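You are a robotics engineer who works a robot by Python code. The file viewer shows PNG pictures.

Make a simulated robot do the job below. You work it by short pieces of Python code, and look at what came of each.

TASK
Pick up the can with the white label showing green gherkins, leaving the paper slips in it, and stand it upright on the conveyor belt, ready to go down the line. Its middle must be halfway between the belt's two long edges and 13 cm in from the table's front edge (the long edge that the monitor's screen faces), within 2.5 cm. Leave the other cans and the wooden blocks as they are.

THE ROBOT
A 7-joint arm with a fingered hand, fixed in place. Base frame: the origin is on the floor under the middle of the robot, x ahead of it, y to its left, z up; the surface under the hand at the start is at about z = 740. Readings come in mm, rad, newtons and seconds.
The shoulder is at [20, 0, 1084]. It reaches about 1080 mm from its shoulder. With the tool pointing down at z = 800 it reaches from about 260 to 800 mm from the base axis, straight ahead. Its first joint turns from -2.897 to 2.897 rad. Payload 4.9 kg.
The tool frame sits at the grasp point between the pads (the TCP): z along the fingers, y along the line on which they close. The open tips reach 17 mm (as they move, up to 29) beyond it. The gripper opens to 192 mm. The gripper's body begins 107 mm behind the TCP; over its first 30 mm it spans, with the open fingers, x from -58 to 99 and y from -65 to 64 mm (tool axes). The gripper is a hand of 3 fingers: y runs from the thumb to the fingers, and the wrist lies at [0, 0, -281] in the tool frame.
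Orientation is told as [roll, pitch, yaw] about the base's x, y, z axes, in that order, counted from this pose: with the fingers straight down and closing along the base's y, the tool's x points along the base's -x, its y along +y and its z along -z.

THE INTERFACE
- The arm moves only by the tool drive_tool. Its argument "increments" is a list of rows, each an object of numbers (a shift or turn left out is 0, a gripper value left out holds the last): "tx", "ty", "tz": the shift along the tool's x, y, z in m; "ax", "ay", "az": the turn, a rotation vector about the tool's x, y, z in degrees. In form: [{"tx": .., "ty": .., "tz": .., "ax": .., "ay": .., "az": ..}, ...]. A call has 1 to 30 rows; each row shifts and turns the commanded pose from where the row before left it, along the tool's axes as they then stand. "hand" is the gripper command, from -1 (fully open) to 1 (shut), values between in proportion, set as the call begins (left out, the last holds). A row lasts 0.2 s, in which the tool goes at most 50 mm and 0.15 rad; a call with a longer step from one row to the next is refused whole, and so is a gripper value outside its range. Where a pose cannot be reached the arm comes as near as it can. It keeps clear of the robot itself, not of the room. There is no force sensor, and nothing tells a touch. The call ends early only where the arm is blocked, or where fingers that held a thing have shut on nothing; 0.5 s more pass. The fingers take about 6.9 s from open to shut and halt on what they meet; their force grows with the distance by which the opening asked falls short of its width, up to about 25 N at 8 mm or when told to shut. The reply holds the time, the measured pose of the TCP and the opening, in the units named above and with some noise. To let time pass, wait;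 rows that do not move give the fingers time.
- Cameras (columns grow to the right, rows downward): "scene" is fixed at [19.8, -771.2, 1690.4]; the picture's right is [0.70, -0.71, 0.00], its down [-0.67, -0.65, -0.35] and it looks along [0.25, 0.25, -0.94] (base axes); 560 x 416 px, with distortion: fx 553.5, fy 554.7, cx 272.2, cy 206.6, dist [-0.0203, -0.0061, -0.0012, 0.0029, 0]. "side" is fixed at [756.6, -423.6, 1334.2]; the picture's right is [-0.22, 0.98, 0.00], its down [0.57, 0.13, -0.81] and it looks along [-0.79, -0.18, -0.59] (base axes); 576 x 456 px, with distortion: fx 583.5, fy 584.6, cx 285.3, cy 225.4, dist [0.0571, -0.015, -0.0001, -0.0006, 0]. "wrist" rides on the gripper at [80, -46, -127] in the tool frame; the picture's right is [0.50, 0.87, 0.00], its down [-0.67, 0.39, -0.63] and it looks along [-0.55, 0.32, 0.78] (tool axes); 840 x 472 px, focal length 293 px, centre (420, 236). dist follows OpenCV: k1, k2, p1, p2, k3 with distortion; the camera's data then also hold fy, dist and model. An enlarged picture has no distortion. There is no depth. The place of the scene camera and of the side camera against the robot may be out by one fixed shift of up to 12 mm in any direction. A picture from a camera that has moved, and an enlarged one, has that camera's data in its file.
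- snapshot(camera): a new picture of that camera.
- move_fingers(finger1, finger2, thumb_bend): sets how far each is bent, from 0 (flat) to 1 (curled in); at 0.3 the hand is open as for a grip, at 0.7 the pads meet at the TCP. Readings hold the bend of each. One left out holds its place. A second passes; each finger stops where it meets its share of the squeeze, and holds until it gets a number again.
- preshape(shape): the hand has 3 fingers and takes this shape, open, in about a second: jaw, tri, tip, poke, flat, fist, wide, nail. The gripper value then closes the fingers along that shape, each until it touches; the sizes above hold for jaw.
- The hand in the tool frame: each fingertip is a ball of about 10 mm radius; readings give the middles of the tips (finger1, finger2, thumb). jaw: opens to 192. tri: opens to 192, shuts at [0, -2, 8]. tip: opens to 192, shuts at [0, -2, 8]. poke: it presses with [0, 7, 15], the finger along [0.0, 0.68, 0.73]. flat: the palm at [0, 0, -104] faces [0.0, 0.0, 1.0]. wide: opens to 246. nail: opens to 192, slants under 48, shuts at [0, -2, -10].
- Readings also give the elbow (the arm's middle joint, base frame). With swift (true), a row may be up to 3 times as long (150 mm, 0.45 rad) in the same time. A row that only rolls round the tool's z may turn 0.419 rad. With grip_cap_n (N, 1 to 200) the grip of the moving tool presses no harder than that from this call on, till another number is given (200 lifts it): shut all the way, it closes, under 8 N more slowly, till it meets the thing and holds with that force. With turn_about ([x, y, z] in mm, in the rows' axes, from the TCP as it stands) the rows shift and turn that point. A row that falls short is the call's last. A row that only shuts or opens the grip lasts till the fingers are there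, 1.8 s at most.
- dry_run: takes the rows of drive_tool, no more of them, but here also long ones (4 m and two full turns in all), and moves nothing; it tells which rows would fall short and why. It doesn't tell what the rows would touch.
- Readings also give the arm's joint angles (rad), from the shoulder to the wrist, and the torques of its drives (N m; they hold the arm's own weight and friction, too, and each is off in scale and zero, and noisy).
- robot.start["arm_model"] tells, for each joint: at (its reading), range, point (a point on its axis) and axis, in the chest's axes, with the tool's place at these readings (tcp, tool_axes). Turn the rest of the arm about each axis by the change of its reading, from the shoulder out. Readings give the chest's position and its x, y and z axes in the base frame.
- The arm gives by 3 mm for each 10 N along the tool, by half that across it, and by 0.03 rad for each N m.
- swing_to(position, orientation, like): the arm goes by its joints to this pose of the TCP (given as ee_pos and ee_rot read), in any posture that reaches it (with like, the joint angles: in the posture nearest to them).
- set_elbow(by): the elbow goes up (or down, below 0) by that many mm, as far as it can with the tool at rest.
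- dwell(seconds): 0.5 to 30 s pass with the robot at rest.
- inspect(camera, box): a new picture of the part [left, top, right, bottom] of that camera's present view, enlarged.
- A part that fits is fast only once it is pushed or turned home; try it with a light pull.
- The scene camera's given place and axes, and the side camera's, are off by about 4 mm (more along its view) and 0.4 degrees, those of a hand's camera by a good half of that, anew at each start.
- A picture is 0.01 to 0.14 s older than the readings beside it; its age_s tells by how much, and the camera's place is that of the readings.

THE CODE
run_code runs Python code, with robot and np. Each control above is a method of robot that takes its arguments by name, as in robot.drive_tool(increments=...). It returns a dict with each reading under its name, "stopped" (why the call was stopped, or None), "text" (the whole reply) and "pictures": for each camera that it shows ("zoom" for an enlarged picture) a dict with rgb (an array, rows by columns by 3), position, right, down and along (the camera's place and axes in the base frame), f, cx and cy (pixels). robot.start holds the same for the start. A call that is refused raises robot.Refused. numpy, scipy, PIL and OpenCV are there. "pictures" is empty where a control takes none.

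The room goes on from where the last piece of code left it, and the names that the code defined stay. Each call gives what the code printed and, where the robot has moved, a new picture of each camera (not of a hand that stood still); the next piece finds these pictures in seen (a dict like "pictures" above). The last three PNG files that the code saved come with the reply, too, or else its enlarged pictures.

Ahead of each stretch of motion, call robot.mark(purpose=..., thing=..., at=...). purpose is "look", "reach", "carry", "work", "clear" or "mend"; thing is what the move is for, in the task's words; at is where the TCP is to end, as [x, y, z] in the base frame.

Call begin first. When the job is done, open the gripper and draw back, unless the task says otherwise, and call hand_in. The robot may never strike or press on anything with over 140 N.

Request:
begin()

```text
The code runs in /workdir/runs/start0.
time_s: 0.0
ee_pos: [-138.3, -747.2, 999.3]
ee_rot: [0.0, -0.005, 0.012]
finger_gap: 192.0
shape: jaw
bend: [0.3, 0.3, 0.3]
fingertips: [[91.0, 52.4, 7.5], [-90.8, 53.7, 8.3], [-0.3, -106.7, 7.8]]
joint angles: [1.691, 1.215, -0.213, 0.497, 0.003, 1.642, 3.011]
joint torques: [0.54, -39.4, -27.63, -11.85, -1.39, -0.15, -0.06]
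elbow: [-21.2, -341.4, 1208.4]
chest position: [0.2, -0.7, 1084.5]
chest axes: [[1.0, 0.0001, 0.0], [-0.0001, 1.0, 0.0001], [0.0, -0.0001, 1.0]]
at 0 s; pictures: scene, wrist, side
```

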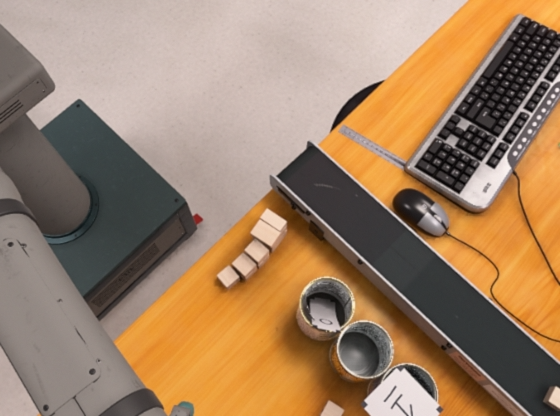

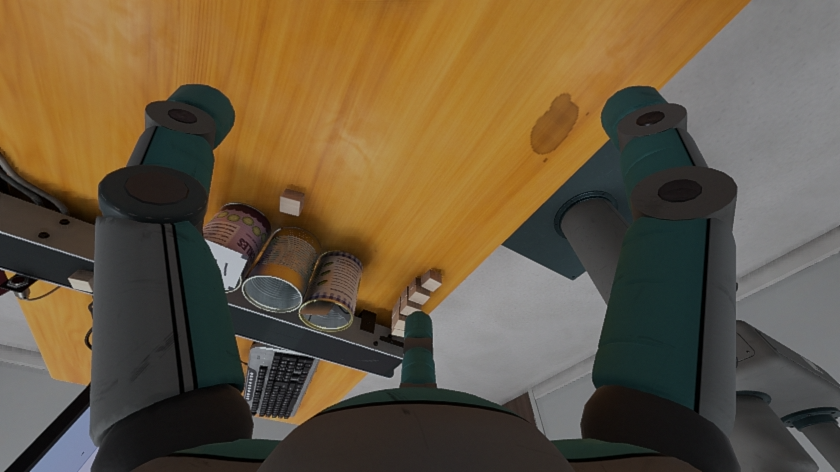

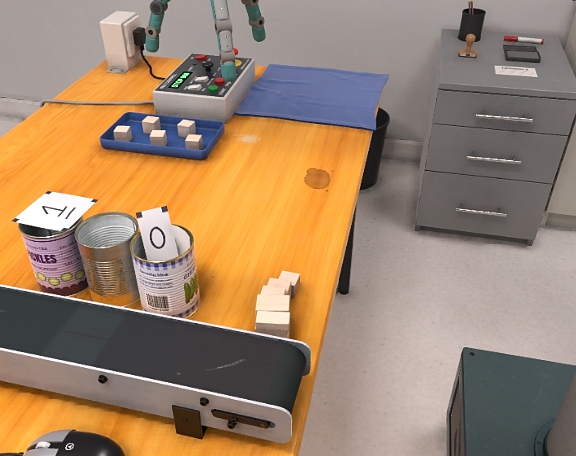

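```python
from PIL import Image
print(robot.start.keys())
print(robot.start['arm_model'])
P=robot.start['pictures']
for k,v in P.items():
    print(k,{a:b for a,b in v.items() if a!='rgb'})
z1=robot.inspect(camera='side',box=[0,180,220,340])
z2=robot.inspect(camera='scene',box=[270,250,460,416])
z3=robot.inspect(camera='wrist',box=[190,170,450,380])
for z in (z1,z2,z3):
    print(z['text']); print({a:b for a,b in z['pictures']['zoom'].items() if a!='rgb'})
```

```text
dict_keys(['stopped', 'text', 'time_s', 'ee_pos', 'ee_rot', 'finger_gap', 'shape', 'bend', 'fingertips', 'joint angles', 'joint torques', 'elbow', 'chest position', 'chest axes', 'pictures', 'arm_model'])
{'at': [1.6914, 1.21423, -0.21258, 0.49742, 0.00297, 1.64253, 3.00999], 'range': [[-2.86234, 2.86234], [-1.46608, 2.05949], [-0.45379, 1.65806], [0.03491, 2.56563], [-2.86234, 2.86234], [-2.00713, 2.00713], [-3.00197, 3.00197]], 'point': [[20.0, 0.1, -173.2], [20.0, 0.1, 0.2], [-0.4, -168.2, 63.4], [-21.3, -340.6, 127.5], [-37.1, -471.2, 176.7], [-139.2, -746.7, 197.1], [-139.0, -746.7, 127.1]], 'axis': [[0.0, -0.0001, -1.0], [0.9927, -0.1203, 0.0], [0.9927, -0.1203, 0.0], [0.9927, -0.1203, 0.0], [-0.12, -0.9902, 0.0719], [0.9928, -0.1201, 0.003], [0.003, -0.0005, -1.0]], 'slides': [False, False, False, False, False, False, False], 'tcp': [-138.4, -746.8, -84.0], 'tool_axes': [[-0.9999, -0.0113, -0.003], [-0.0113, 0.9999, -0.0006], [0.003, -0.0005, -1.0]]}
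scene {'position': array([  19.8, -771.2, 1690.4]), 'right': array([ 0.6992, -0.7149,  0.    ]), 'down': array([-0.6692, -0.6545, -0.3517]), 'along': array([ 0.2515,  0.2459, -0.9361]), 'f': 553.5, 'cx': 272.2, 'cy': 206.6, 'fy': 554.7, 'dist': array([-0.0203, -0.0061, -0.0012,  0.0029,  0.    ]), 'model': 'radial', 'age_s': 0.077}
wrist {'position': array([-218. , -795.1, 1125.2]), 'right': array([-0.5105,  0.8599, -0.0023]), 'down': array([0.6653, 0.3967, 0.6324]), 'along': array([ 0.5448,  0.3214, -0.7746]), 'f': 293.4, 'cx': 420.0, 'cy': 236.0, 'age_s': 0.038}
side {'position': array([ 756.6, -423.6, 1334.2]), 'right': array([-0.2185,  0.9758,  0.    ]), 'down': array([ 0.5714,  0.1279, -0.8106]), 'along': array([-0.7911, -0.1771, -0.5855]), 'f': 583.5, 'cx': 285.3, 'cy': 225.4, 'fy': 584.6, 'dist': array([ 0.0571, -0.015 , -0.0001, -0.0006,  0.    ]), 'model': 'radial', 'age_s': 0.059}
2.66 times; it has an f, cx and cy of its own
{'position': array([ 756.6, -423.6, 1334.2]), 'right': array([-0.2185,  0.9758,  0.    ]), 'down': array([ 0.5714,  0.1279, -0.8106]), 'along': array([-0.7911, -0.1771, -0.5855]), 'f': 1552.6, 'cx': 749.0, 'cy': 135.6, 'age_s': 0.059}
2.48 times; it has an f, cx and cy of its own
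{'position': array([  19.8, -771.2, 1690.4]), 'right': array([ 0.6992, -0.7149,  0.    ]), 'down': array([-0.6692, -0.6545, -0.3517]), 'along': array([ 0.2515,  0.2459, -0.9361]), 'f': 1373.2, 'cx': 49.3, 'cy': -107.6, 'age_s': 0.077}
2.25 times; it has an f, cx and cy of its own
{'position': array([-218. , -795.1, 1125.2]), 'right': array([-0.5105,  0.8599, -0.0023]), 'down': array([0.6653, 0.3967, 0.6324]), 'along': array([ 0.5448,  0.3214, -0.7746]), 'f': 659.4, 'cx': 644.8, 'cy': 148.3, 'age_s': 0.038}
at 0 s; pictures: 002_zoom.png, 003_zoom.png, 004_zoom.png
```

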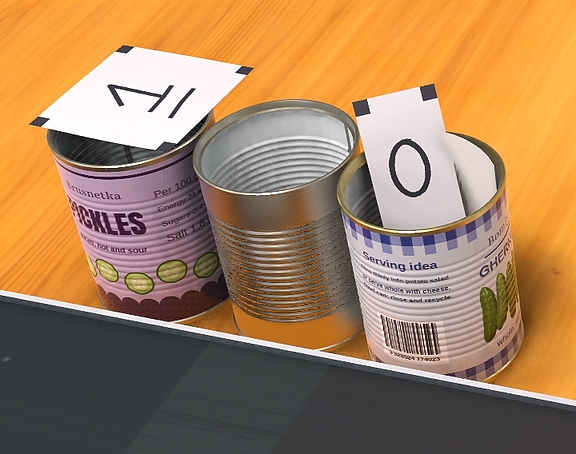

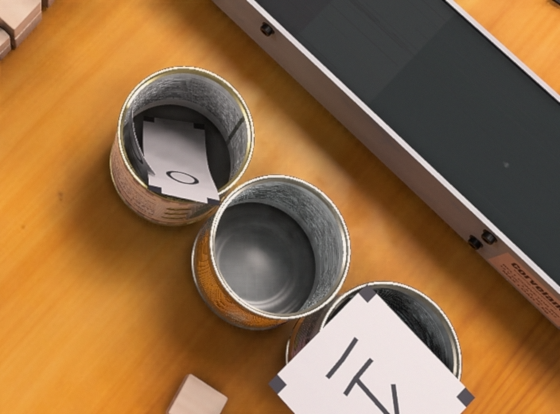

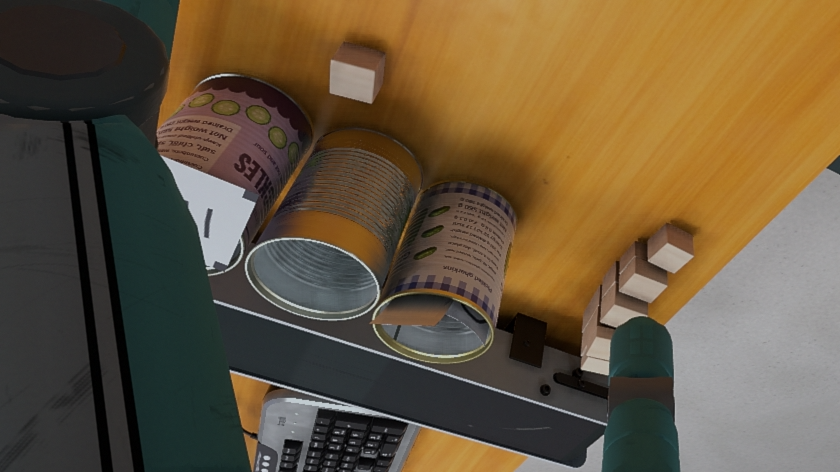

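```python
import cv2
def ray(c,u,v):
    if 'dist' in c:
        K=np.array([[c['f'],0,c['cx']],[0,c['fy'],c['cy']],[0,0,1]])
        x,y=cv2.undistortPoints(np.array([[[u,v]]],float),K,np.array(c['dist']))[0,0]
    else:
        x,y=(u-c['cx'])/c['f'],(v-c['cy'])/c['f']
    d=np.array(c['right'])*x+np.array(c['down'])*y+np.array(c['along'])
    return np.array(c['position'],float),d/np.linalg.norm(d)
def onz(c,u,v,z):
    o,d=ray(c,u,v); return o+d*(z-o[2])/d[2]
def proj(c,p):
    p=np.atleast_2d(p)-c['position']
    X=np.stack([p@c['right'],p@c['down'],p@c['along']],1)
    if 'dist' in c:
        K=np.array([[c['f'],0,c['cx']],[0,c['fy'],c['cy']],[0,0,1]])
        return cv2.projectPoints(X,np.zeros(3),np.zeros(3),K,np.array(c['dist']))[0][:,0]
    return np.stack([c['cx']+c['f']*X[:,0]/X[:,2],c['cy']+c['f']*X[:,1]/X[:,2]],1)
def tri(*obs):
    A=np.zeros((3,3));b=np.zeros(3);R=[]
    for c,u,v in obs:
        o,d=ray(c,u,v);M=np.eye(3)-np.outer(d,d);A+=M;b+=M@o;R.append((o,M))
    p=np.linalg.solve(A,b)
    return p,[round(float(np.linalg.norm(M@(p-o))),1) for o,M in R]
def Z(cam,box): return robot.inspect(camera=cam,box=box)['pictures']['zoom']
a=Z('side',[95,195,255,322]); b=Z('scene',[280,265,390,347]); c=Z('wrist',[250,240,420,336])
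```

```text
at 0 s; pictures: 005_zoom.png, 006_zoom.png, 007_zoom.png
```

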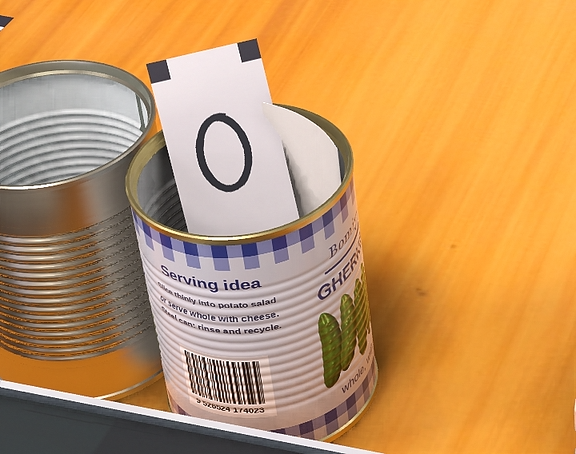

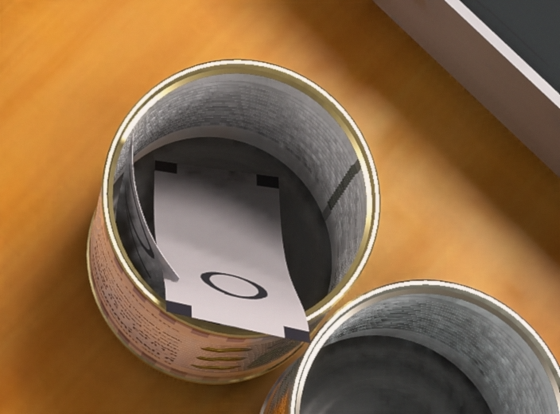

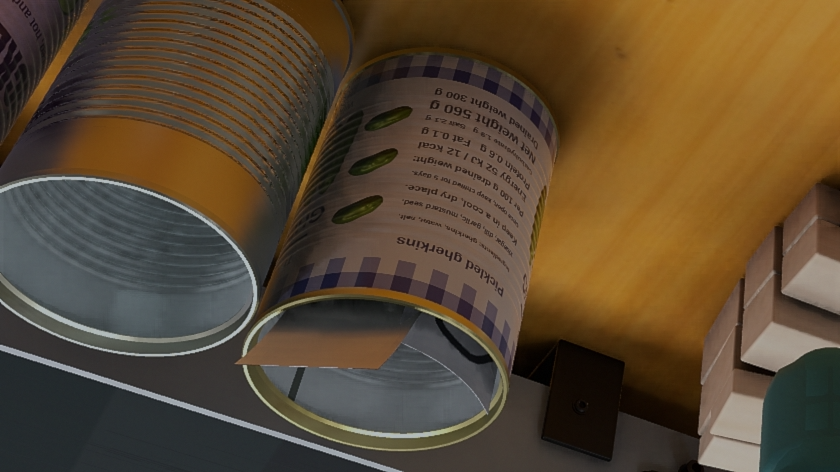

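```python
from scipy.optimize import least_squares
def fitcirc(obs,x0,shift=False):
    def res(x):
        r=[]
        for cam,pts in obs:
            for u,v in pts:
                p=onz(cam,u,v,x[2]); r.append(np.hypot(*(p[:2]-x[:2]))-x[3])
        return r
    s=least_squares(res,x0); return s.x,np.round(s.fun,1)
oa=(a,[(125,185),(135,155),(140,215),(180,236),(230,244),(290,233),(335,203),(354,163),(340,130),(310,110),(280,103)])
ob=(b,[(240,59),(102,195),(381,200),(140,99),(340,101),(345,290),(130,281),(190,66)])
oc=(c,[(243,345),(280,303),(350,288),(430,302),(490,341),(510,385),(470,437),(400,451),(320,438),(265,401)])
for ob_ in ([oa,ob,oc],[oa,ob],[oa,oc],[ob,oc]):
    print(fitcirc(ob_,[190,-750,850,42]))
print('slip corners')
print(tri((a,147,64),(b,309,342),(c,236,364)))
print(tri((a,257,39),(b,166,311),(c,381,369)))
d=Z('side',[150,250,350,456]); e=Z('scene',[250,110,410,250]); f=Z('wrist',[330,260,470,400])
```

```text
(array([ 184.63254594, -722.56753313,  854.2312804 ,   42.68559436]), array([-1.4, -0.4, -2.5, -2.7, -0.5,  1. ,  0.5,  0.8,  1.6,  3. ,  3.2,
        4.6, -3.5,  2.4,  1.1,  5.5, -2.7, -5.7,  3.6,  0.5,  1.7,  2.2,
        1.4, -1.2, -3.3, -4.4, -3.2, -0.7, -1. ]))
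(array([ 188.64494026, -719.79038225,  858.96080998,   42.1724225 ]), array([-0.8, -0.6, -1.2, -1. ,  1.2,  2.3,  1.1,  0.5,  0.5,  1.5,  1.6,
       -0.9, -2.3,  1.2, -2. ,  0.9,  0.1, -1. , -1.2]))
(array([ 182.78613725, -723.18120361,  854.10880142,   42.50610727]), array([-1. , -0.8, -1.3, -0.9,  1.4,  2.7,  1.6,  1. ,  0.8,  1.7,  1.7,
        0.4,  0.4,  0.4, -0.4, -2.4, -3.3, -2.7, -0.9,  1.4,  0.3]))
(array([ 191.6854905 , -722.13535022,  848.32551299,   42.62602894]), array([ 0.5,  0.6, -1.5,  1. , -0. , -2.8,  0.4,  1.1,  0.6,  1. ,  1.2,
        0.7, -1.1, -2. , -1.7, -0.2,  1.8,  0.5]))
slip corners
(array([ 164.22520289, -765.52202643,  880.8459041 ]), [2.7, 3.4, 3.2])
(array([ 141.96775969, -730.13869839,  882.94122177]), [2.9, 3.1, 3.1])
at 0 s; pictures: 008_zoom.png, 009_zoom.png, 010_zoom.png
```

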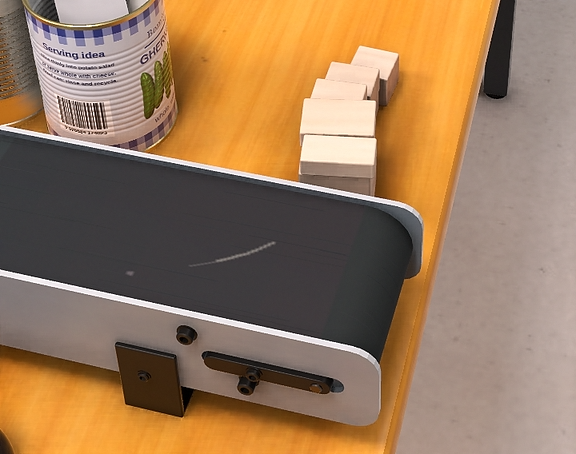

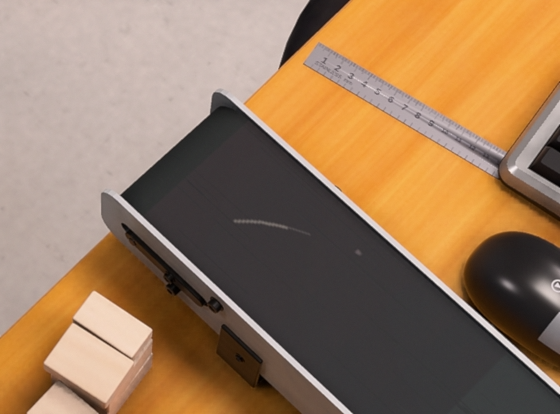

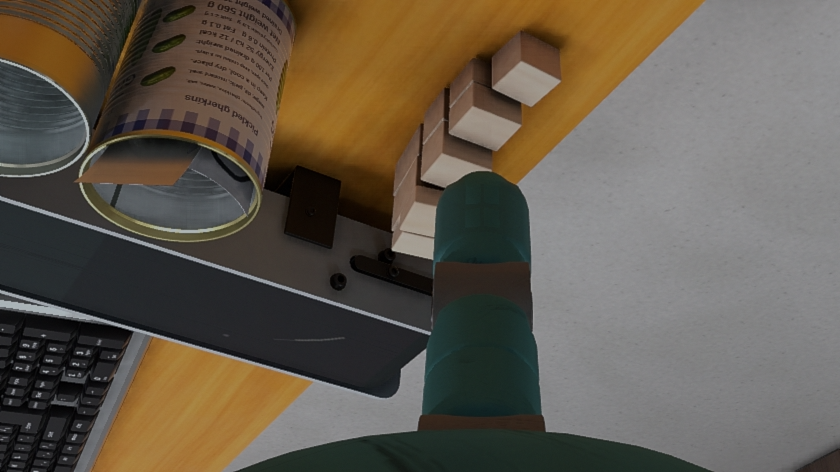

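```python
g=Z('side',[130,0,280,110]); h=Z('scene',[150,370,212,416]); i_=Z('wrist',[0,260,340,472])
from scipy.spatial.transform import Rotation as Rot
R0=np.diag([-1.,1,-1])
def Rof(rot): return Rot.from_euler('xyz',rot).as_matrix()@R0
st=robot.start
R=Rof(st['ee_rot']); p0=np.array(st['ee_pos'])
print(R)
tips=[p0+R@np.array(t) for t in st['fingertips']]
print(np.round(tips,1)); print(proj(g,tips)); print(proj(h,tips))
```

```text
[[-9.99915502e-01 -1.19997120e-02  4.99961917e-03]
 [-1.19995620e-02  9.99928001e-01  5.99983100e-05]
 [-4.99997917e-03  0.00000000e+00 -9.99987500e-01]]
[[-229.9 -695.9  991.3]
 [ -48.1 -692.4  991.5]
 [-136.7 -853.9  991.5]]
[[486.08697004 177.14445024]
 [375.65862047 327.97650587]
 [ 81.05038875 219.86534089]]
[[-739.89399192 1470.67556755]
 [ 319.07673542  339.71305614]
 [ 678.98583783 1884.51936441]]
at 0 s; pictures: 011_zoom.png, 012_zoom.png, 013_zoom.png
```

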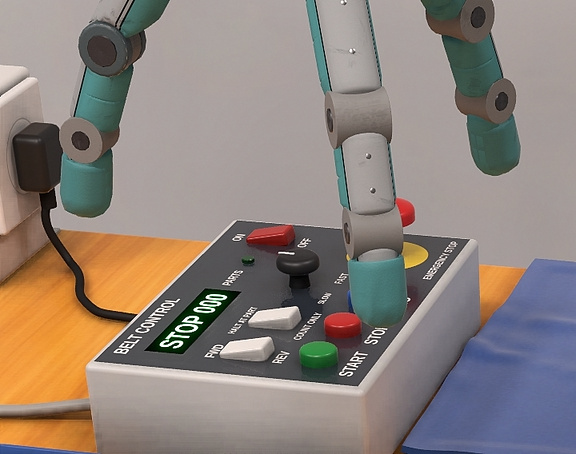

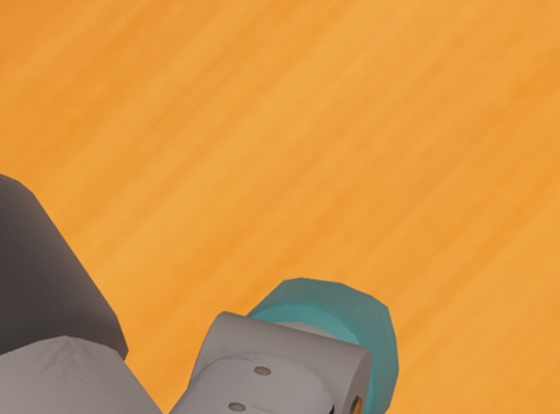

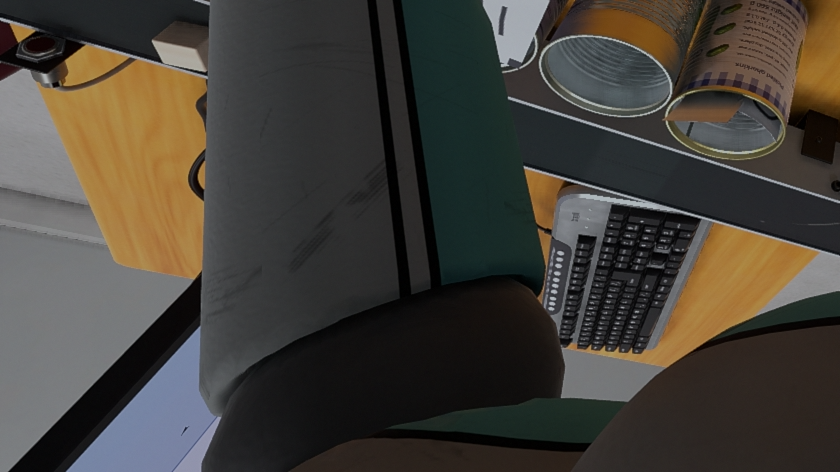

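```python
j=Z('side',[280,150,376,226]); k=Z('wrist',[480,80,640,170]); l=Z('wrist',[360,255,500,334])
```

```text
at 0 s; pictures: 014_zoom.png, 015_zoom.png, 016_zoom.png
```

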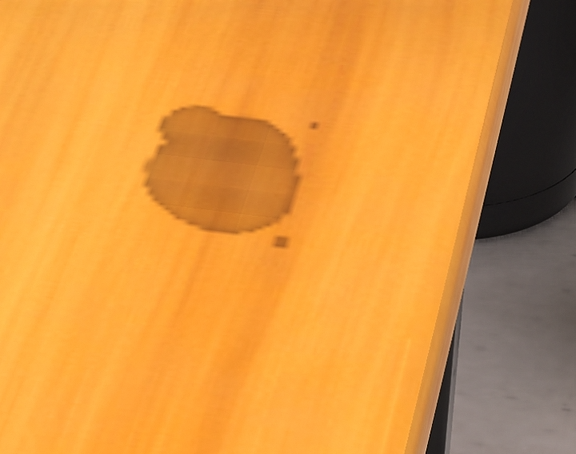

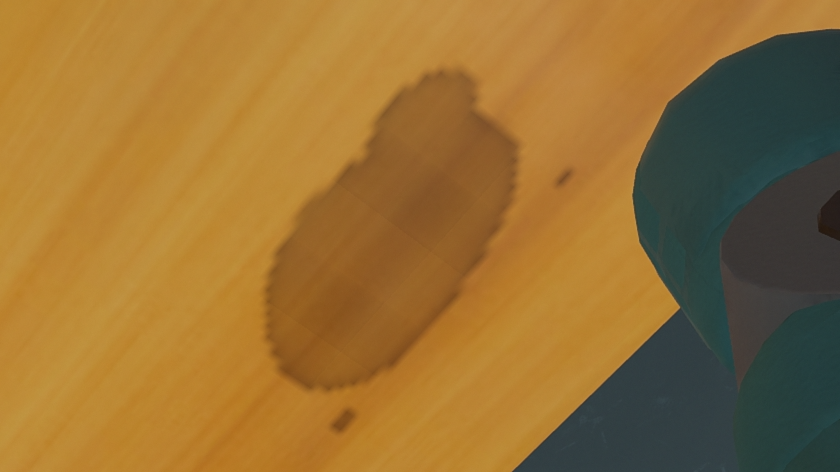

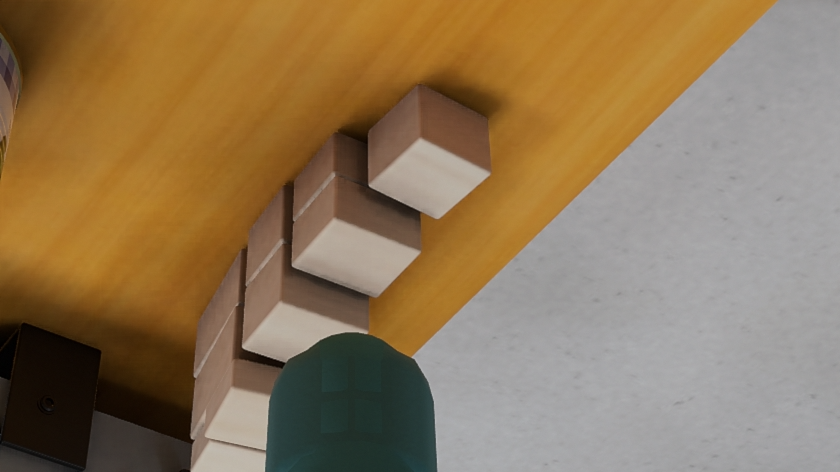

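```python
m=Z('side',[230,262,330,341]); n=Z('scene',[200,200,326,294]); o_=Z('scene',[300,340,460,416])
```

```text
at 0 s; pictures: 017_zoom.png, 018_zoom.png, 019_zoom.png
```

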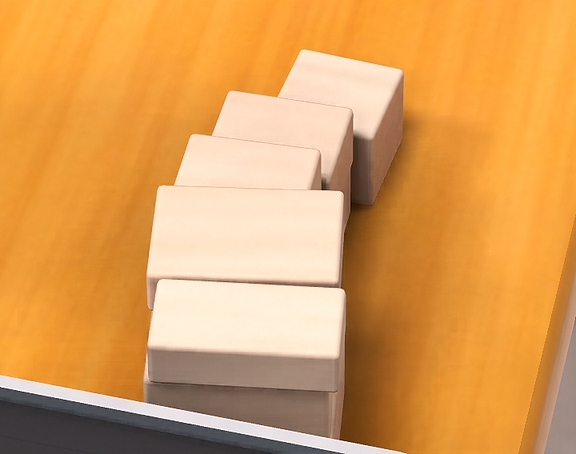

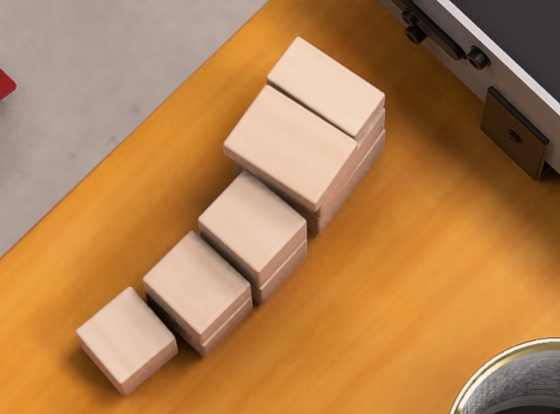

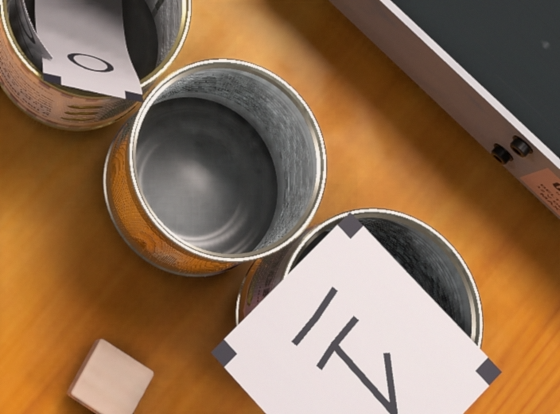

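```python
Z1=z1['pictures']['zoom'];Z2=z2['pictures']['zoom'];Z3=z3['pictures']['zoom']
def who(cam):
    p=cam['position']
    return 0 if p[2]>1600 else (1 if p[0]>700 else 2)
def adj(cam,x):
    w=who(cam); q=dict(cam)
    t=x[3+6*w:6+6*w]+(x[:3] if w<2 else 0); Rr=Rot.from_rotvec(np.radians(x[6+6*w:9+6*w])).as_matrix()
    q['position']=cam['position']+t
    for kk in('right','down','along'): q[kk]=Rr@cam[kk]
    return q
feats={
'slipA':[(a,147,64),(b,309,342),(c,236,364)],
'slipB':[(a,257,39),(b,166,311),(c,381,369)],
'scr':[(d,275,243),(e,234,221),(f,344,338)],
'spot':[(d,130,273),(e,358,252),(f,225,335)],
'screw':[(n,515,136),(l,47,403)],
'st1':[(j,281,242),(k,343,420)],
'st2':[(j,314,125.5),(k,564,177)],
'b1':[(m,302,49),(n,122,384),(l,420,139)],
'b2':[(m,404,69),(n,77,331),(l,491,173)],
'b3':[(m,229,91),(n,201,336),(l,334,218)],
'b4':[(m,353,109),(n,144,279),(l,421,251)],
'b5':[(m,159,185),(n,316,207),(l,232,387)],
'b6':[(m,346,289),(n,267,77)],
'b7':[(m,147,347),(n,385,95)],
'b0':[(n,124,396),(l,420,85)],
'one':[(Z1,253,68),(o_,211,353),(Z3,256,193)],
'one2':[(Z1,168,152),(o_,349,214)],
}
names=list(feats)
oa2=(Z1,[(194,158),(215,123),(250,104),(290,99),(335,107),(359,135),(330,173),(290,187),(250,192),(212,183)])
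ob2=(o_,[(130,160),(160,85),(225,59),(295,90),(327,165),(300,232),(235,263),(165,237)])
oc2=(Z3,[(245,264),(265,241),(300,236),(345,250),(375,276),(380,295),(360,315),(325,320),(285,311),(255,289)])
tipobs=[(g,495,151,0),(g,379,301,1),(g,86,194,2)]
def res(x):
    r=list(x[:3]/7)
    for w,(sp,sr) in enumerate([(3,.3),(3,.3),(1.5,.22)]):
        r+=list(x[3+6*w:6+6*w]/sp)+list(x[6+6*w:9+6*w]/sr)
    cache={}
    def A(cam):
        if id(cam) not in cache: cache[id(cam)]=adj(cam,x)
        return cache[id(cam)]
    def rr(cam,u,v,p):
        o,dd=ray(A(cam),u,v); return np.cross(dd,p-o)
    for ii,nm in enumerate(names):
        p=x[29+3*ii:32+3*ii]
        for cam,u,v in feats[nm]: r+=list(rr(cam,u,v,p)/0.7)
    for cam,u,v,t in tipobs: r+=list(rr(cam,u,v,tips[t])/1.5)
    r+=list(rr(h,322,352,tips[1])/3)
    for cc,obs in ((x[21:25],[oa,ob,oc]),(x[25:29],[oa2,ob2,oc2])):
        for cam,pts in obs:
            for u,v in pts:
                p=onz(A(cam),u,v,cc[2]); r.append((np.hypot(*(p[:2]-cc[:2]))-cc[3])/1.0)
    zz=lambda nm:x[31+3*names.index(nm)]
    r+=[(zz('st1')-zz('st2'))/.5,(zz('st1')-zz('b0'))/1,(zz('scr')-zz('spot'))/.5]
    return np.array(r)
x0=np.concatenate([np.zeros(21),[185,-722,852,42],[175,-805,852,42]]+[tri(*feats[nm])[0] for nm in names])
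s=least_squares(res,x0); X=s.x
np.set_printoptions(suppress=True,precision=2,linewidth=150)
print(np.sqrt(np.mean(s.fun**2)),np.abs(s.fun).max()); print(X[:3],X[3:21].reshape(3,6),X[21:29])
for ii,nm in enumerate(names): print(nm,X[29+3*ii:32+3*ii])
A=lambda cam:adj(cam,X)
zt=X[31+3*names.index('st1')]
print('edge')
for cam,u,v in [(n,0,257),(n,268,0),(e,352,0),(P['scene'],116,342),(P['scene'],468,0),(l,778,0),(l,416,355),(k,513,471),(P['wrist'],750,0),(j,529,0),(j,425,454),(d,499,0),(d,394,454)]:
    print(who(cam),onz(A(cam),u,v,zt-3))
```

```text
0.43553484861019154 1.6072834978636124
[ 0.71  0.14 -7.88] [[ 0.53  0.69  1.17  0.03  0.08 -0.39]
 [-0.4  -0.66 -2.62 -0.03 -0.05  0.15]
 [-0.17  0.26  0.01  0.18  0.06  0.24]] [ 190.41 -720.81  848.62   42.35  179.04 -805.78  850.31   41.39]
slipA [ 167.72 -764.46  874.69]
slipB [ 145.53 -728.96  876.81]
scr [ 332.59 -567.93  815.21]
spot [ 367.26 -632.25  815.25]
screw [ 288.53 -617.63  766.45]
st1 [-155.92 -552.15  739.33]
st2 [-228.36 -553.19  739.31]
b1 [ 111.69 -575.42  762.09]
b2 [ 113.84 -548.18  762.02]
b3 [ 144.51 -586.31  773.7 ]
b4 [ 144.69 -554.8   773.67]
b5 [ 206.51 -587.07  797.59]
b6 [ 230.6  -537.68  797.94]
b7 [ 257.05 -575.74  797.62]
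b0 [ 111.19 -574.94  739.53]
one [ 116.31 -851.57  850.12]
one2 [ 197.56 -856.97  849.7 ]
edge
0 [ 116.22 -498.06  736.33]
0 [ 269.81 -498.08  736.33]
0 [ 532.07 -498.65  736.33]
0 [ -81.77 -502.02  736.33]
0 [ 901.91 -497.11  736.33]
2 [  27.54 -499.71  736.33]
2 [ 234.28 -499.37  736.33]
2 [-168.79 -498.85  736.33]
2 [-391.03 -500.35  736.33]
1 [-334.29 -494.37  736.33]
1 [ -58.18 -494.05  736.33]
1 [   9.92 -494.69  736.33]
1 [ 385.17 -494.52  736.33]
at 0 s; pictures: none, as the robot has not moved
```

```python
# rail top centre lines
near=[(d,0,128),(d,200,163),(d,395,200),(e,120,198),(e,240,314),(e,341,412),(f,0,198),(f,432,333)]
far=[(d,0,273),(d,180,309),(d,350,346),(e,232,97),(e,400,243),(e,556,384),(f,150,334),(f,370,394)]
for obs,x_ in((near,300),(far,400)):
    def rs(q):
        r=[]
        for cam,u,v in obs:
            p=onz(A(cam),u,v,q[2]); r.append(p[0]-q[0]-q[1]*(p[1]+628))
        return r
    s_=least_squares(rs,[x_,0,818]); print(s_.x*[1,100,1],s_.fun)
print(onz(A(o_),102,339,762),onz(A(o_),154,373,762),onz(A(o_),68,392,762))
print(fitcirc([(A(o_),[(285,275),(320,225),(375,208),(440,232),(478,290),(482,335)])],[190,-890,850,42]))
print(onz(A(o_),501,372,850))
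w1=Z('scene',[290,150,480,291]); w2=Z('side',[60,270,320,456]); w3=Z('scene',[400,290,560,416])
```

```text
[291.32   2.63 818.67] [ 0.96 -0.95 -0.73  2.25  0.39 -1.25  0.31 -0.98]
[385.16   1.69 817.71] [-1.21 -1.62 -0.37  2.56  2.68  0.37 -0.42 -1.99]
[  96.56 -820.31  762.  ] [ 102.03 -846.68  762.  ] [  69.38 -824.31  762.  ]
(array([  21.04, -770.37, 1683.68,    0.  ]), array([ 0., -0., -0.,  0.,  0., -0.]))
[ 192.2  -940.31  850.  ]
at 0 s; pictures: 020_zoom.png, 021_zoom.png, 022_zoom.png
```

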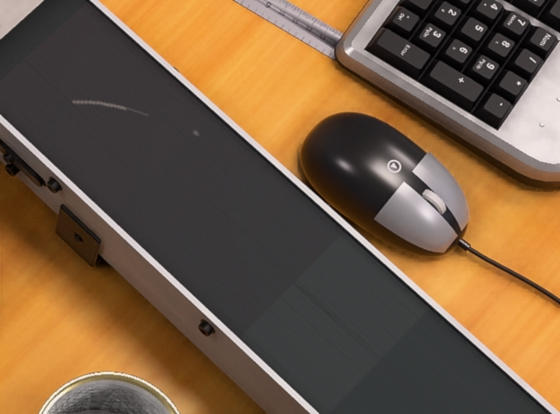

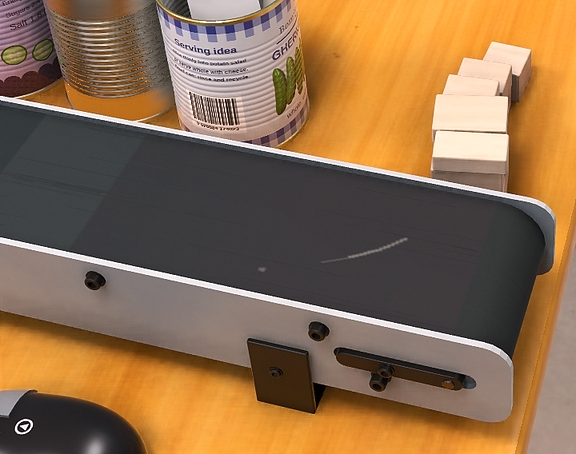

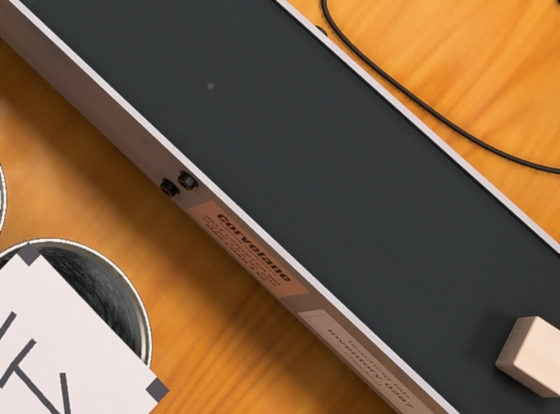

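```python
from scipy.ndimage import map_coordinates, gaussian_filter
def profile(cam,y0,y1,z,xs,slope=0.02):
    im=cam['rgb'].astype(float); out=[]
    for y in np.linspace(y0,y1,15):
        uv=proj(cam,np.stack([xs+slope*(y+628),np.full_like(xs,y),np.full_like(xs,z)],1))
        out.append(map_coordinates(im[:,:,2],[uv[:,1],uv[:,0]],order=1))
    return np.mean(out,0)
for nm,cam in(('scene',w1),('side',d),('wrist',f)):
    for xs in (np.arange(283,303,1.),np.arange(376,396,1.)):
        print(nm,xs[0],profile(A(cam),-635,-615,818,xs).astype(int))
# finger joints in tool frame
def onplane(cam,u,v,pt,nrm):
    o,dd=ray(cam,u,v); return o+dd*((pt-o)@nrm)/(dd@nrm)
for u,v,off in[(86,194,0),(81,139,-11),(102,47,-13)]:
    q=onplane(A(g),u,v,p0+R[:,0]*off,R[:,0]); print(R.T@(q-p0))
for u,v,off in[(181,116,11),(158,187,13),(175,450,15)]:
    q=onplane(A(P['wrist']),u,v,p0+R[:,0]*off,R[:,0]); print(R.T@(q-p0))
r1=Z('side',[230,320,326,396]); r2=Z('scene',[262,132,355,201])
```

```text
scene 283.0 [ 55  61  63  64  65  65  65  67 140 210 206 202  67  49  51  52  53  54  55  55]
scene 376.0 [ 55  55  54  52  50  49  44  29 119 217 210 193 104  63  58  58  59  60  61  63]
side 283.0 [ 53  53  54  55  54  56  66 164 223 232 196  61  75  75  53  52  54  55  57  58]
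side 376.0 [ 61  61  61  60  60  58  54 143 239 234 230 111 120 119 119 119 118 118 118 117]
wrist 283.0 [ 52  53  53  53  53  53  52  68 132 162 163 125  57  37  40  40  40  40  40  40]
wrist 376.0 [ 32  25  24  25  22  33  82 148 163 145 110  77  62  56  54  54  54  54  53  53]
[  -0.   -106.7     7.84]
[ -11.   -100.54  -19.71]
[-13.   -84.98 -58.96]
[  11.   -101.82  -21.08]
[ 13.   -85.9  -59.14]
[  15.    -51.92 -112.02]
at 0 s; pictures: 023_zoom.png, 024_zoom.png
```

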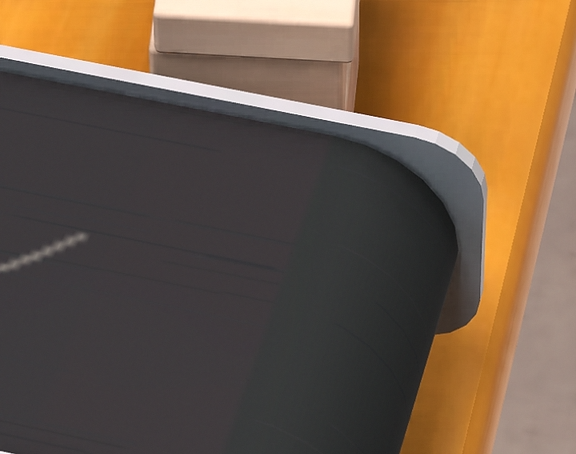

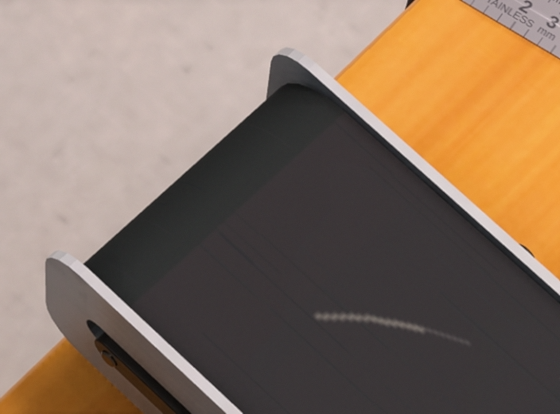

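```python
def rows_from(p,Rm,poses):
    rows=[]
    for q,Q in poses:
        t=Rm.T@(np.array(q)-p)/1000; w=np.degrees(Rot.from_matrix(Rm.T@Q).as_rotvec())
        rows.append(dict(zip(('tx','ty','tz','ax','ay','az'),map(float,(*t,*w))))); p,Rm=np.array(q,float),Q
    return rows
def bez(pts,t):
    pts=[np.array(q,float) for q in pts]
    while len(pts)>1: pts=[(1-t)*u+t*v for u,v in zip(pts,pts[1:])]
    return pts[0]
def path(pts,Ra,Rb,N):
    T=np.linspace(0,1,400); C=np.array([bez(pts,t) for t in T]); S=np.r_[0,np.cumsum(np.linalg.norm(np.diff(C,axis=0),axis=1))]
    w=Rot.from_matrix(Ra.T@Rb).as_rotvec(); out=[]
    for ii in range(1,N+1):
        u=ii/N; u=u*u*(3-2*u)
        out.append((bez(pts,np.interp(u*S[-1],S,T)),Ra@Rot.from_rotvec(w*u).as_matrix()))
    return out
Rs=Rof([-0.0003,-0.0038,0.0116]); ps=np.array([-138.3,-747.1,999.7])
Rg=Rof([0,0,np.radians(53)])
can=np.array([190.4,-720.8])
hov=np.array([*can,920])
pp=path([ps,[40,-735,995],[185,-721,990],hov],Rs,Rg,16)
rows=rows_from(ps,Rs,pp)
full=rows_from(ps,Rs,pp+[([*can,835],Rg),([*can,940],Rg),([338.7,-628,940],Rg),([338.7,-628,910],Rg)])
dr=robot.dry_run(increments=full); print(dr['text'])
```

```text
every row is in reach
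fingertips at the last pose, as now bent (base frame): [[242.0, -669.0, 902.0], [351.0, -524.0, 901.0], [423.0, -692.0, 901.0]]
at 0 s; pictures: scene, wrist, side
```

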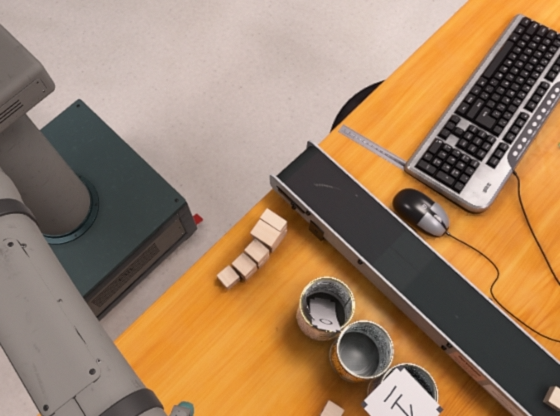

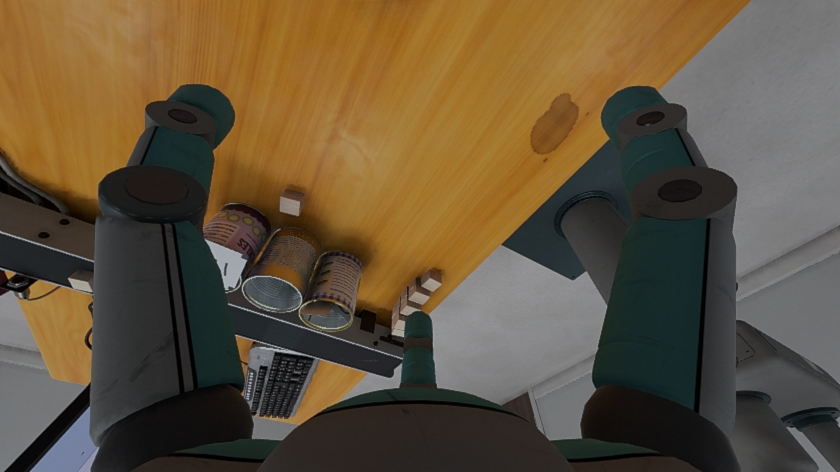

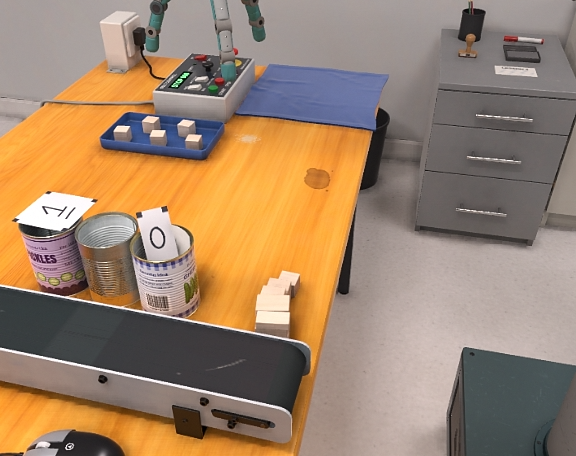

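```python
robot.mark(purpose='reach',thing='can with the white label showing green gherkins',at=[190.4,-720.8,835])
r=robot.drive_tool(increments=rows,hand=-0.27) if False else None
rows[0]['hand']=-0.27
try:
    r=robot.drive_tool(increments=[{k_:v_ for k_,v_ in x_.items() if k_!='hand'} for x_ in rows],hand=-0.27)
except (robot.Refused,TypeError) as ex:
    print('refused',ex)
print(r and r['text'])
```

```text
time_s: 3.7
ee_pos: [191.0, -720.7, 920.7]
ee_rot: [0.001, 0.0, 0.919]
finger_gap: 121.5
shape: jaw
bend: [0.45, 0.45, 0.45]
fingertips: [[61.8, 35.6, 6.8], [-61.4, 35.4, 7.1], [0.5, -71.2, 8.2]]
joint angles: [1.244, 0.984, -0.051, 0.871, -0.002, 1.339, 2.548]
joint torques: [-0.16, -37.31, -27.37, -11.95, -1.23, -0.15, 0.0]
elbow: [123.0, -301.8, 1261.8]
joints allow a turn about the tool's z of: [0.349, -5.411]
chest position: [0.2, -0.7, 1084.5]
chest axes: [[1.0, 0.0001, 0.0], [-0.0001, 1.0, 0.0001], [0.0, -0.0001, 1.0]]
at 4 s; pictures: scene, wrist, side
```

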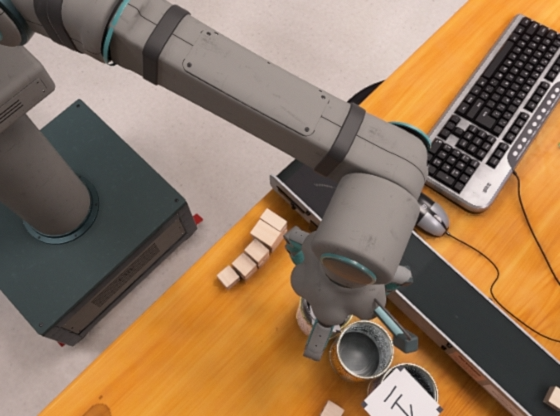

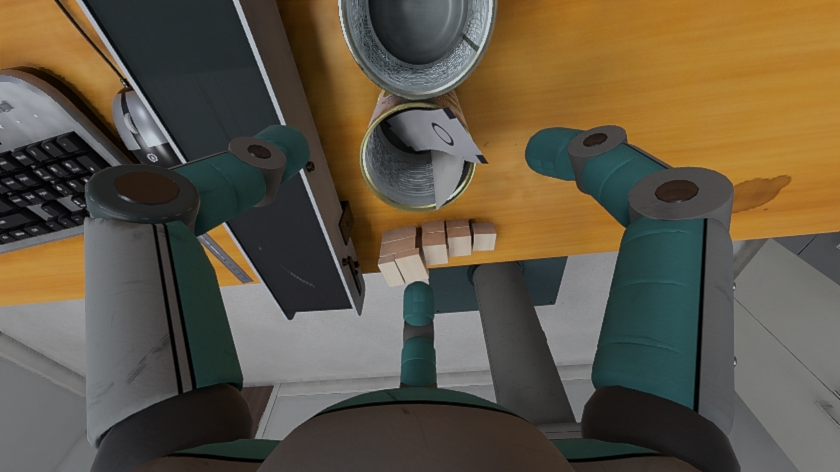

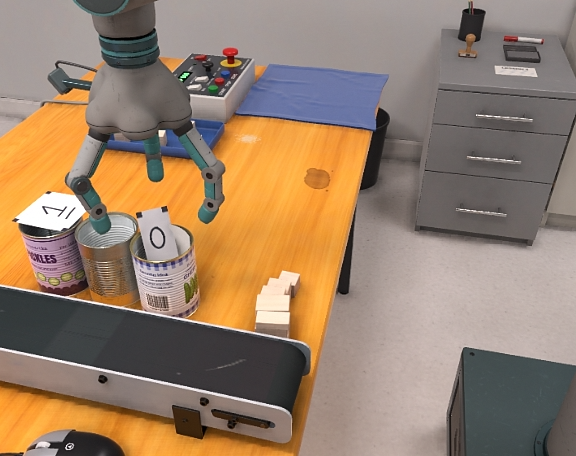

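```python
rh=r
hw=Z('wrist',[300,85,540,220]); hw2=Z('wrist',[150,180,410,326]); hs=Z('side',[50,130,250,288])
def circ(cx,cy,z,rad,N=72):
    t=np.linspace(0,2*np.pi,N,endpoint=False); return np.stack([cx+rad*np.cos(t),cy+rad*np.sin(t),np.full(N,z)],1)
def over(cam,sets,name):
    im=np.ascontiguousarray(cam['rgb']).copy()
    for pts in sets:
        for u,v in proj(cam,pts):
            if abs(u)<5000 and abs(v)<5000: cv2.circle(im,(int(round(u)),int(round(v))),1,(255,0,0),-1)
    Image.fromarray(im).save(name)
ys=np.arange(-800,-520,8.)
rails=[np.stack([x_+0.02*(ys+628),ys,np.full_like(ys,817.5)],1) for x_ in(292.2,385.2)]
edge=np.stack([np.arange(0,600,10.),np.full(60,-498),np.full(60,737)],1)
Rh=Rof(rh['ee_rot']); th=[np.array(rh['ee_pos'])+Rh@np.array(t) for t in rh['fingertips']]
over(hw,[circ(*X[21:25]),circ(*X[25:29])],'o1.png'); over(hw2,rails+[edge,[[332.6,-567.9,815.2],[367.3,-632.2,815.2]]],'o2.png'); over(A(hs),[th,circ(*X[21:25])],'o3.png')
```

```text
at 4 s; pictures: o1.png, o2.png, o3.png
```

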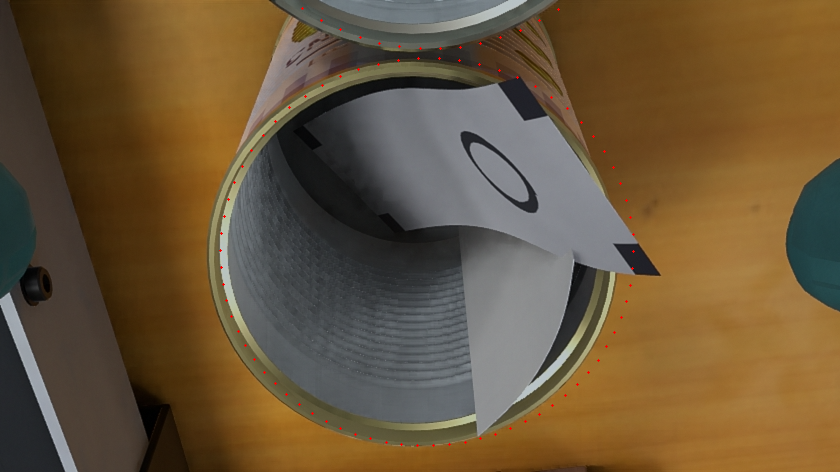

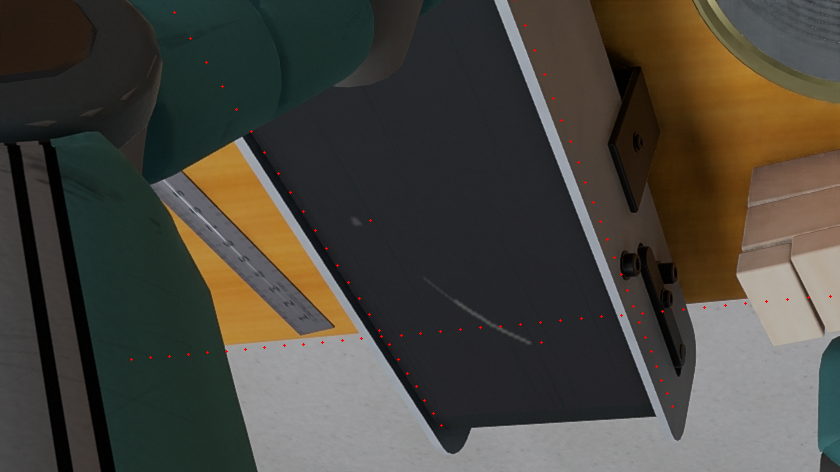

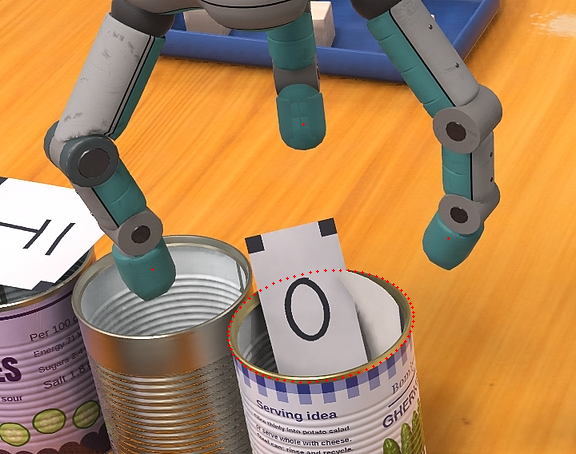

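```python
pg=np.array([191.7,-720.6,824.])
rows=rows_from(hov,Rg,path([hov,pg],Rg,Rg,7))
r=robot.drive_tool(increments=rows); print(r['text'])
if r['stopped'] is None and abs(r['ee_pos'][2]-824)<3:
    r=robot.drive_tool(increments=[{}],hand=1,grip_cap_n=10); print(r['text'])
```

```text
time_s: 5.6
ee_pos: [193.4, -721.2, 824.2]
ee_rot: [0.0, -0.001, 0.927]
finger_gap: 121.5
shape: jaw
bend: [0.45, 0.45, 0.45]
fingertips: [[61.8, 35.6, 6.8], [-61.4, 35.4, 7.1], [0.5, -71.2, 8.2]]
joint angles: [1.244, 1.049, 0.016, 0.892, -0.002, 1.187, 2.541]
joint torques: [0.38, -38.56, -27.69, -11.3, -1.26, -0.21, 0.01]
elbow: [128.3, -318.5, 1224.8]
joints allow a turn about the tool's z of: [0.349, -5.411]
chest position: [0.2, -0.7, 1084.5]
chest axes: [[1.0, 0.0001, 0.0], [-0.0001, 1.0, 0.0001], [0.0, -0.0001, 1.0]]
time_s: 8.1
ee_pos: [193.3, -721.1, 824.1]
ee_rot: [0.0, -0.001, 0.927]
finger_gap: 76.7
shape: jaw
bend: [0.54, 0.54, 0.54]
fingertips: [[42.2, 24.0, 6.8], [-43.1, 24.8, 7.8], [0.1, -46.9, 8.2]]
joint angles: [1.244, 1.049, 0.016, 0.892, -0.002, 1.187, 2.541]
joint torques: [0.23, -38.59, -27.51, -11.47, -1.23, -0.13, -0.02]
elbow: [126.1, -320.8, 1228.5]
joints allow a turn about the tool's z of: [0.349, -5.411]
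chest position: [0.2, -0.7, 1084.5]
chest axes: [[1.0, 0.0001, 0.0], [-0.0001, 1.0, 0.0001], [0.0, -0.0001, 1.0]]
at 8 s; pictures: scene, wrist, side
```

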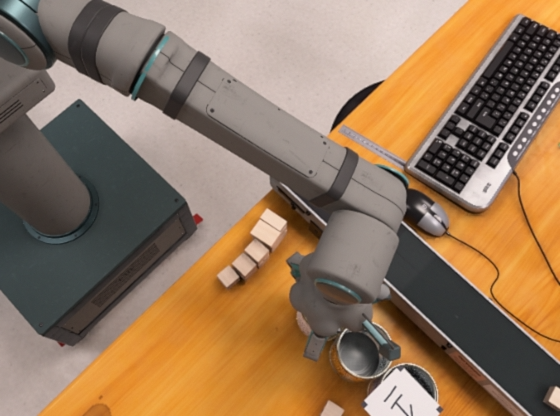

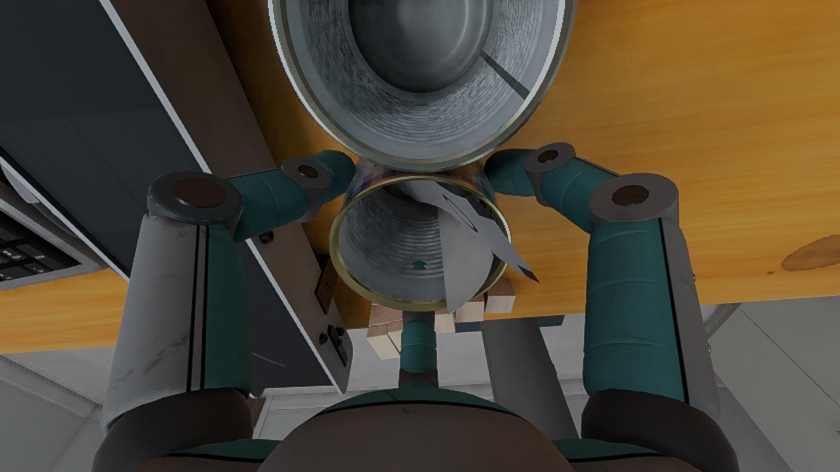

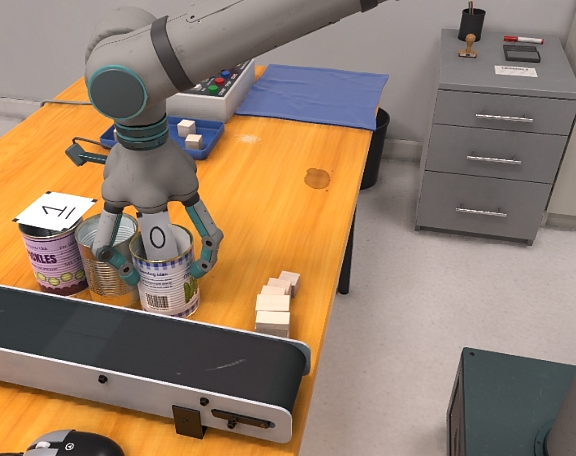

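```python
rg=r
gs=Z('side',[80,195,240,322]); gz=robot.inspect(camera='wrist',box=[260,140,580,320]); gw=gz['pictures']['zoom']
print(gz['text'],gz.get('finger_gap'))
over(A(gs),[circ(*X[21:25]),circ(X[21],X[22],739.4,42.3)],'o1.png'); over(gw,[circ(*X[21:25])],'o2.png')
```

```text
2.62 times; it has an f, cx and cy of its own None
at 8 s; pictures: o1.png, o2.png
```

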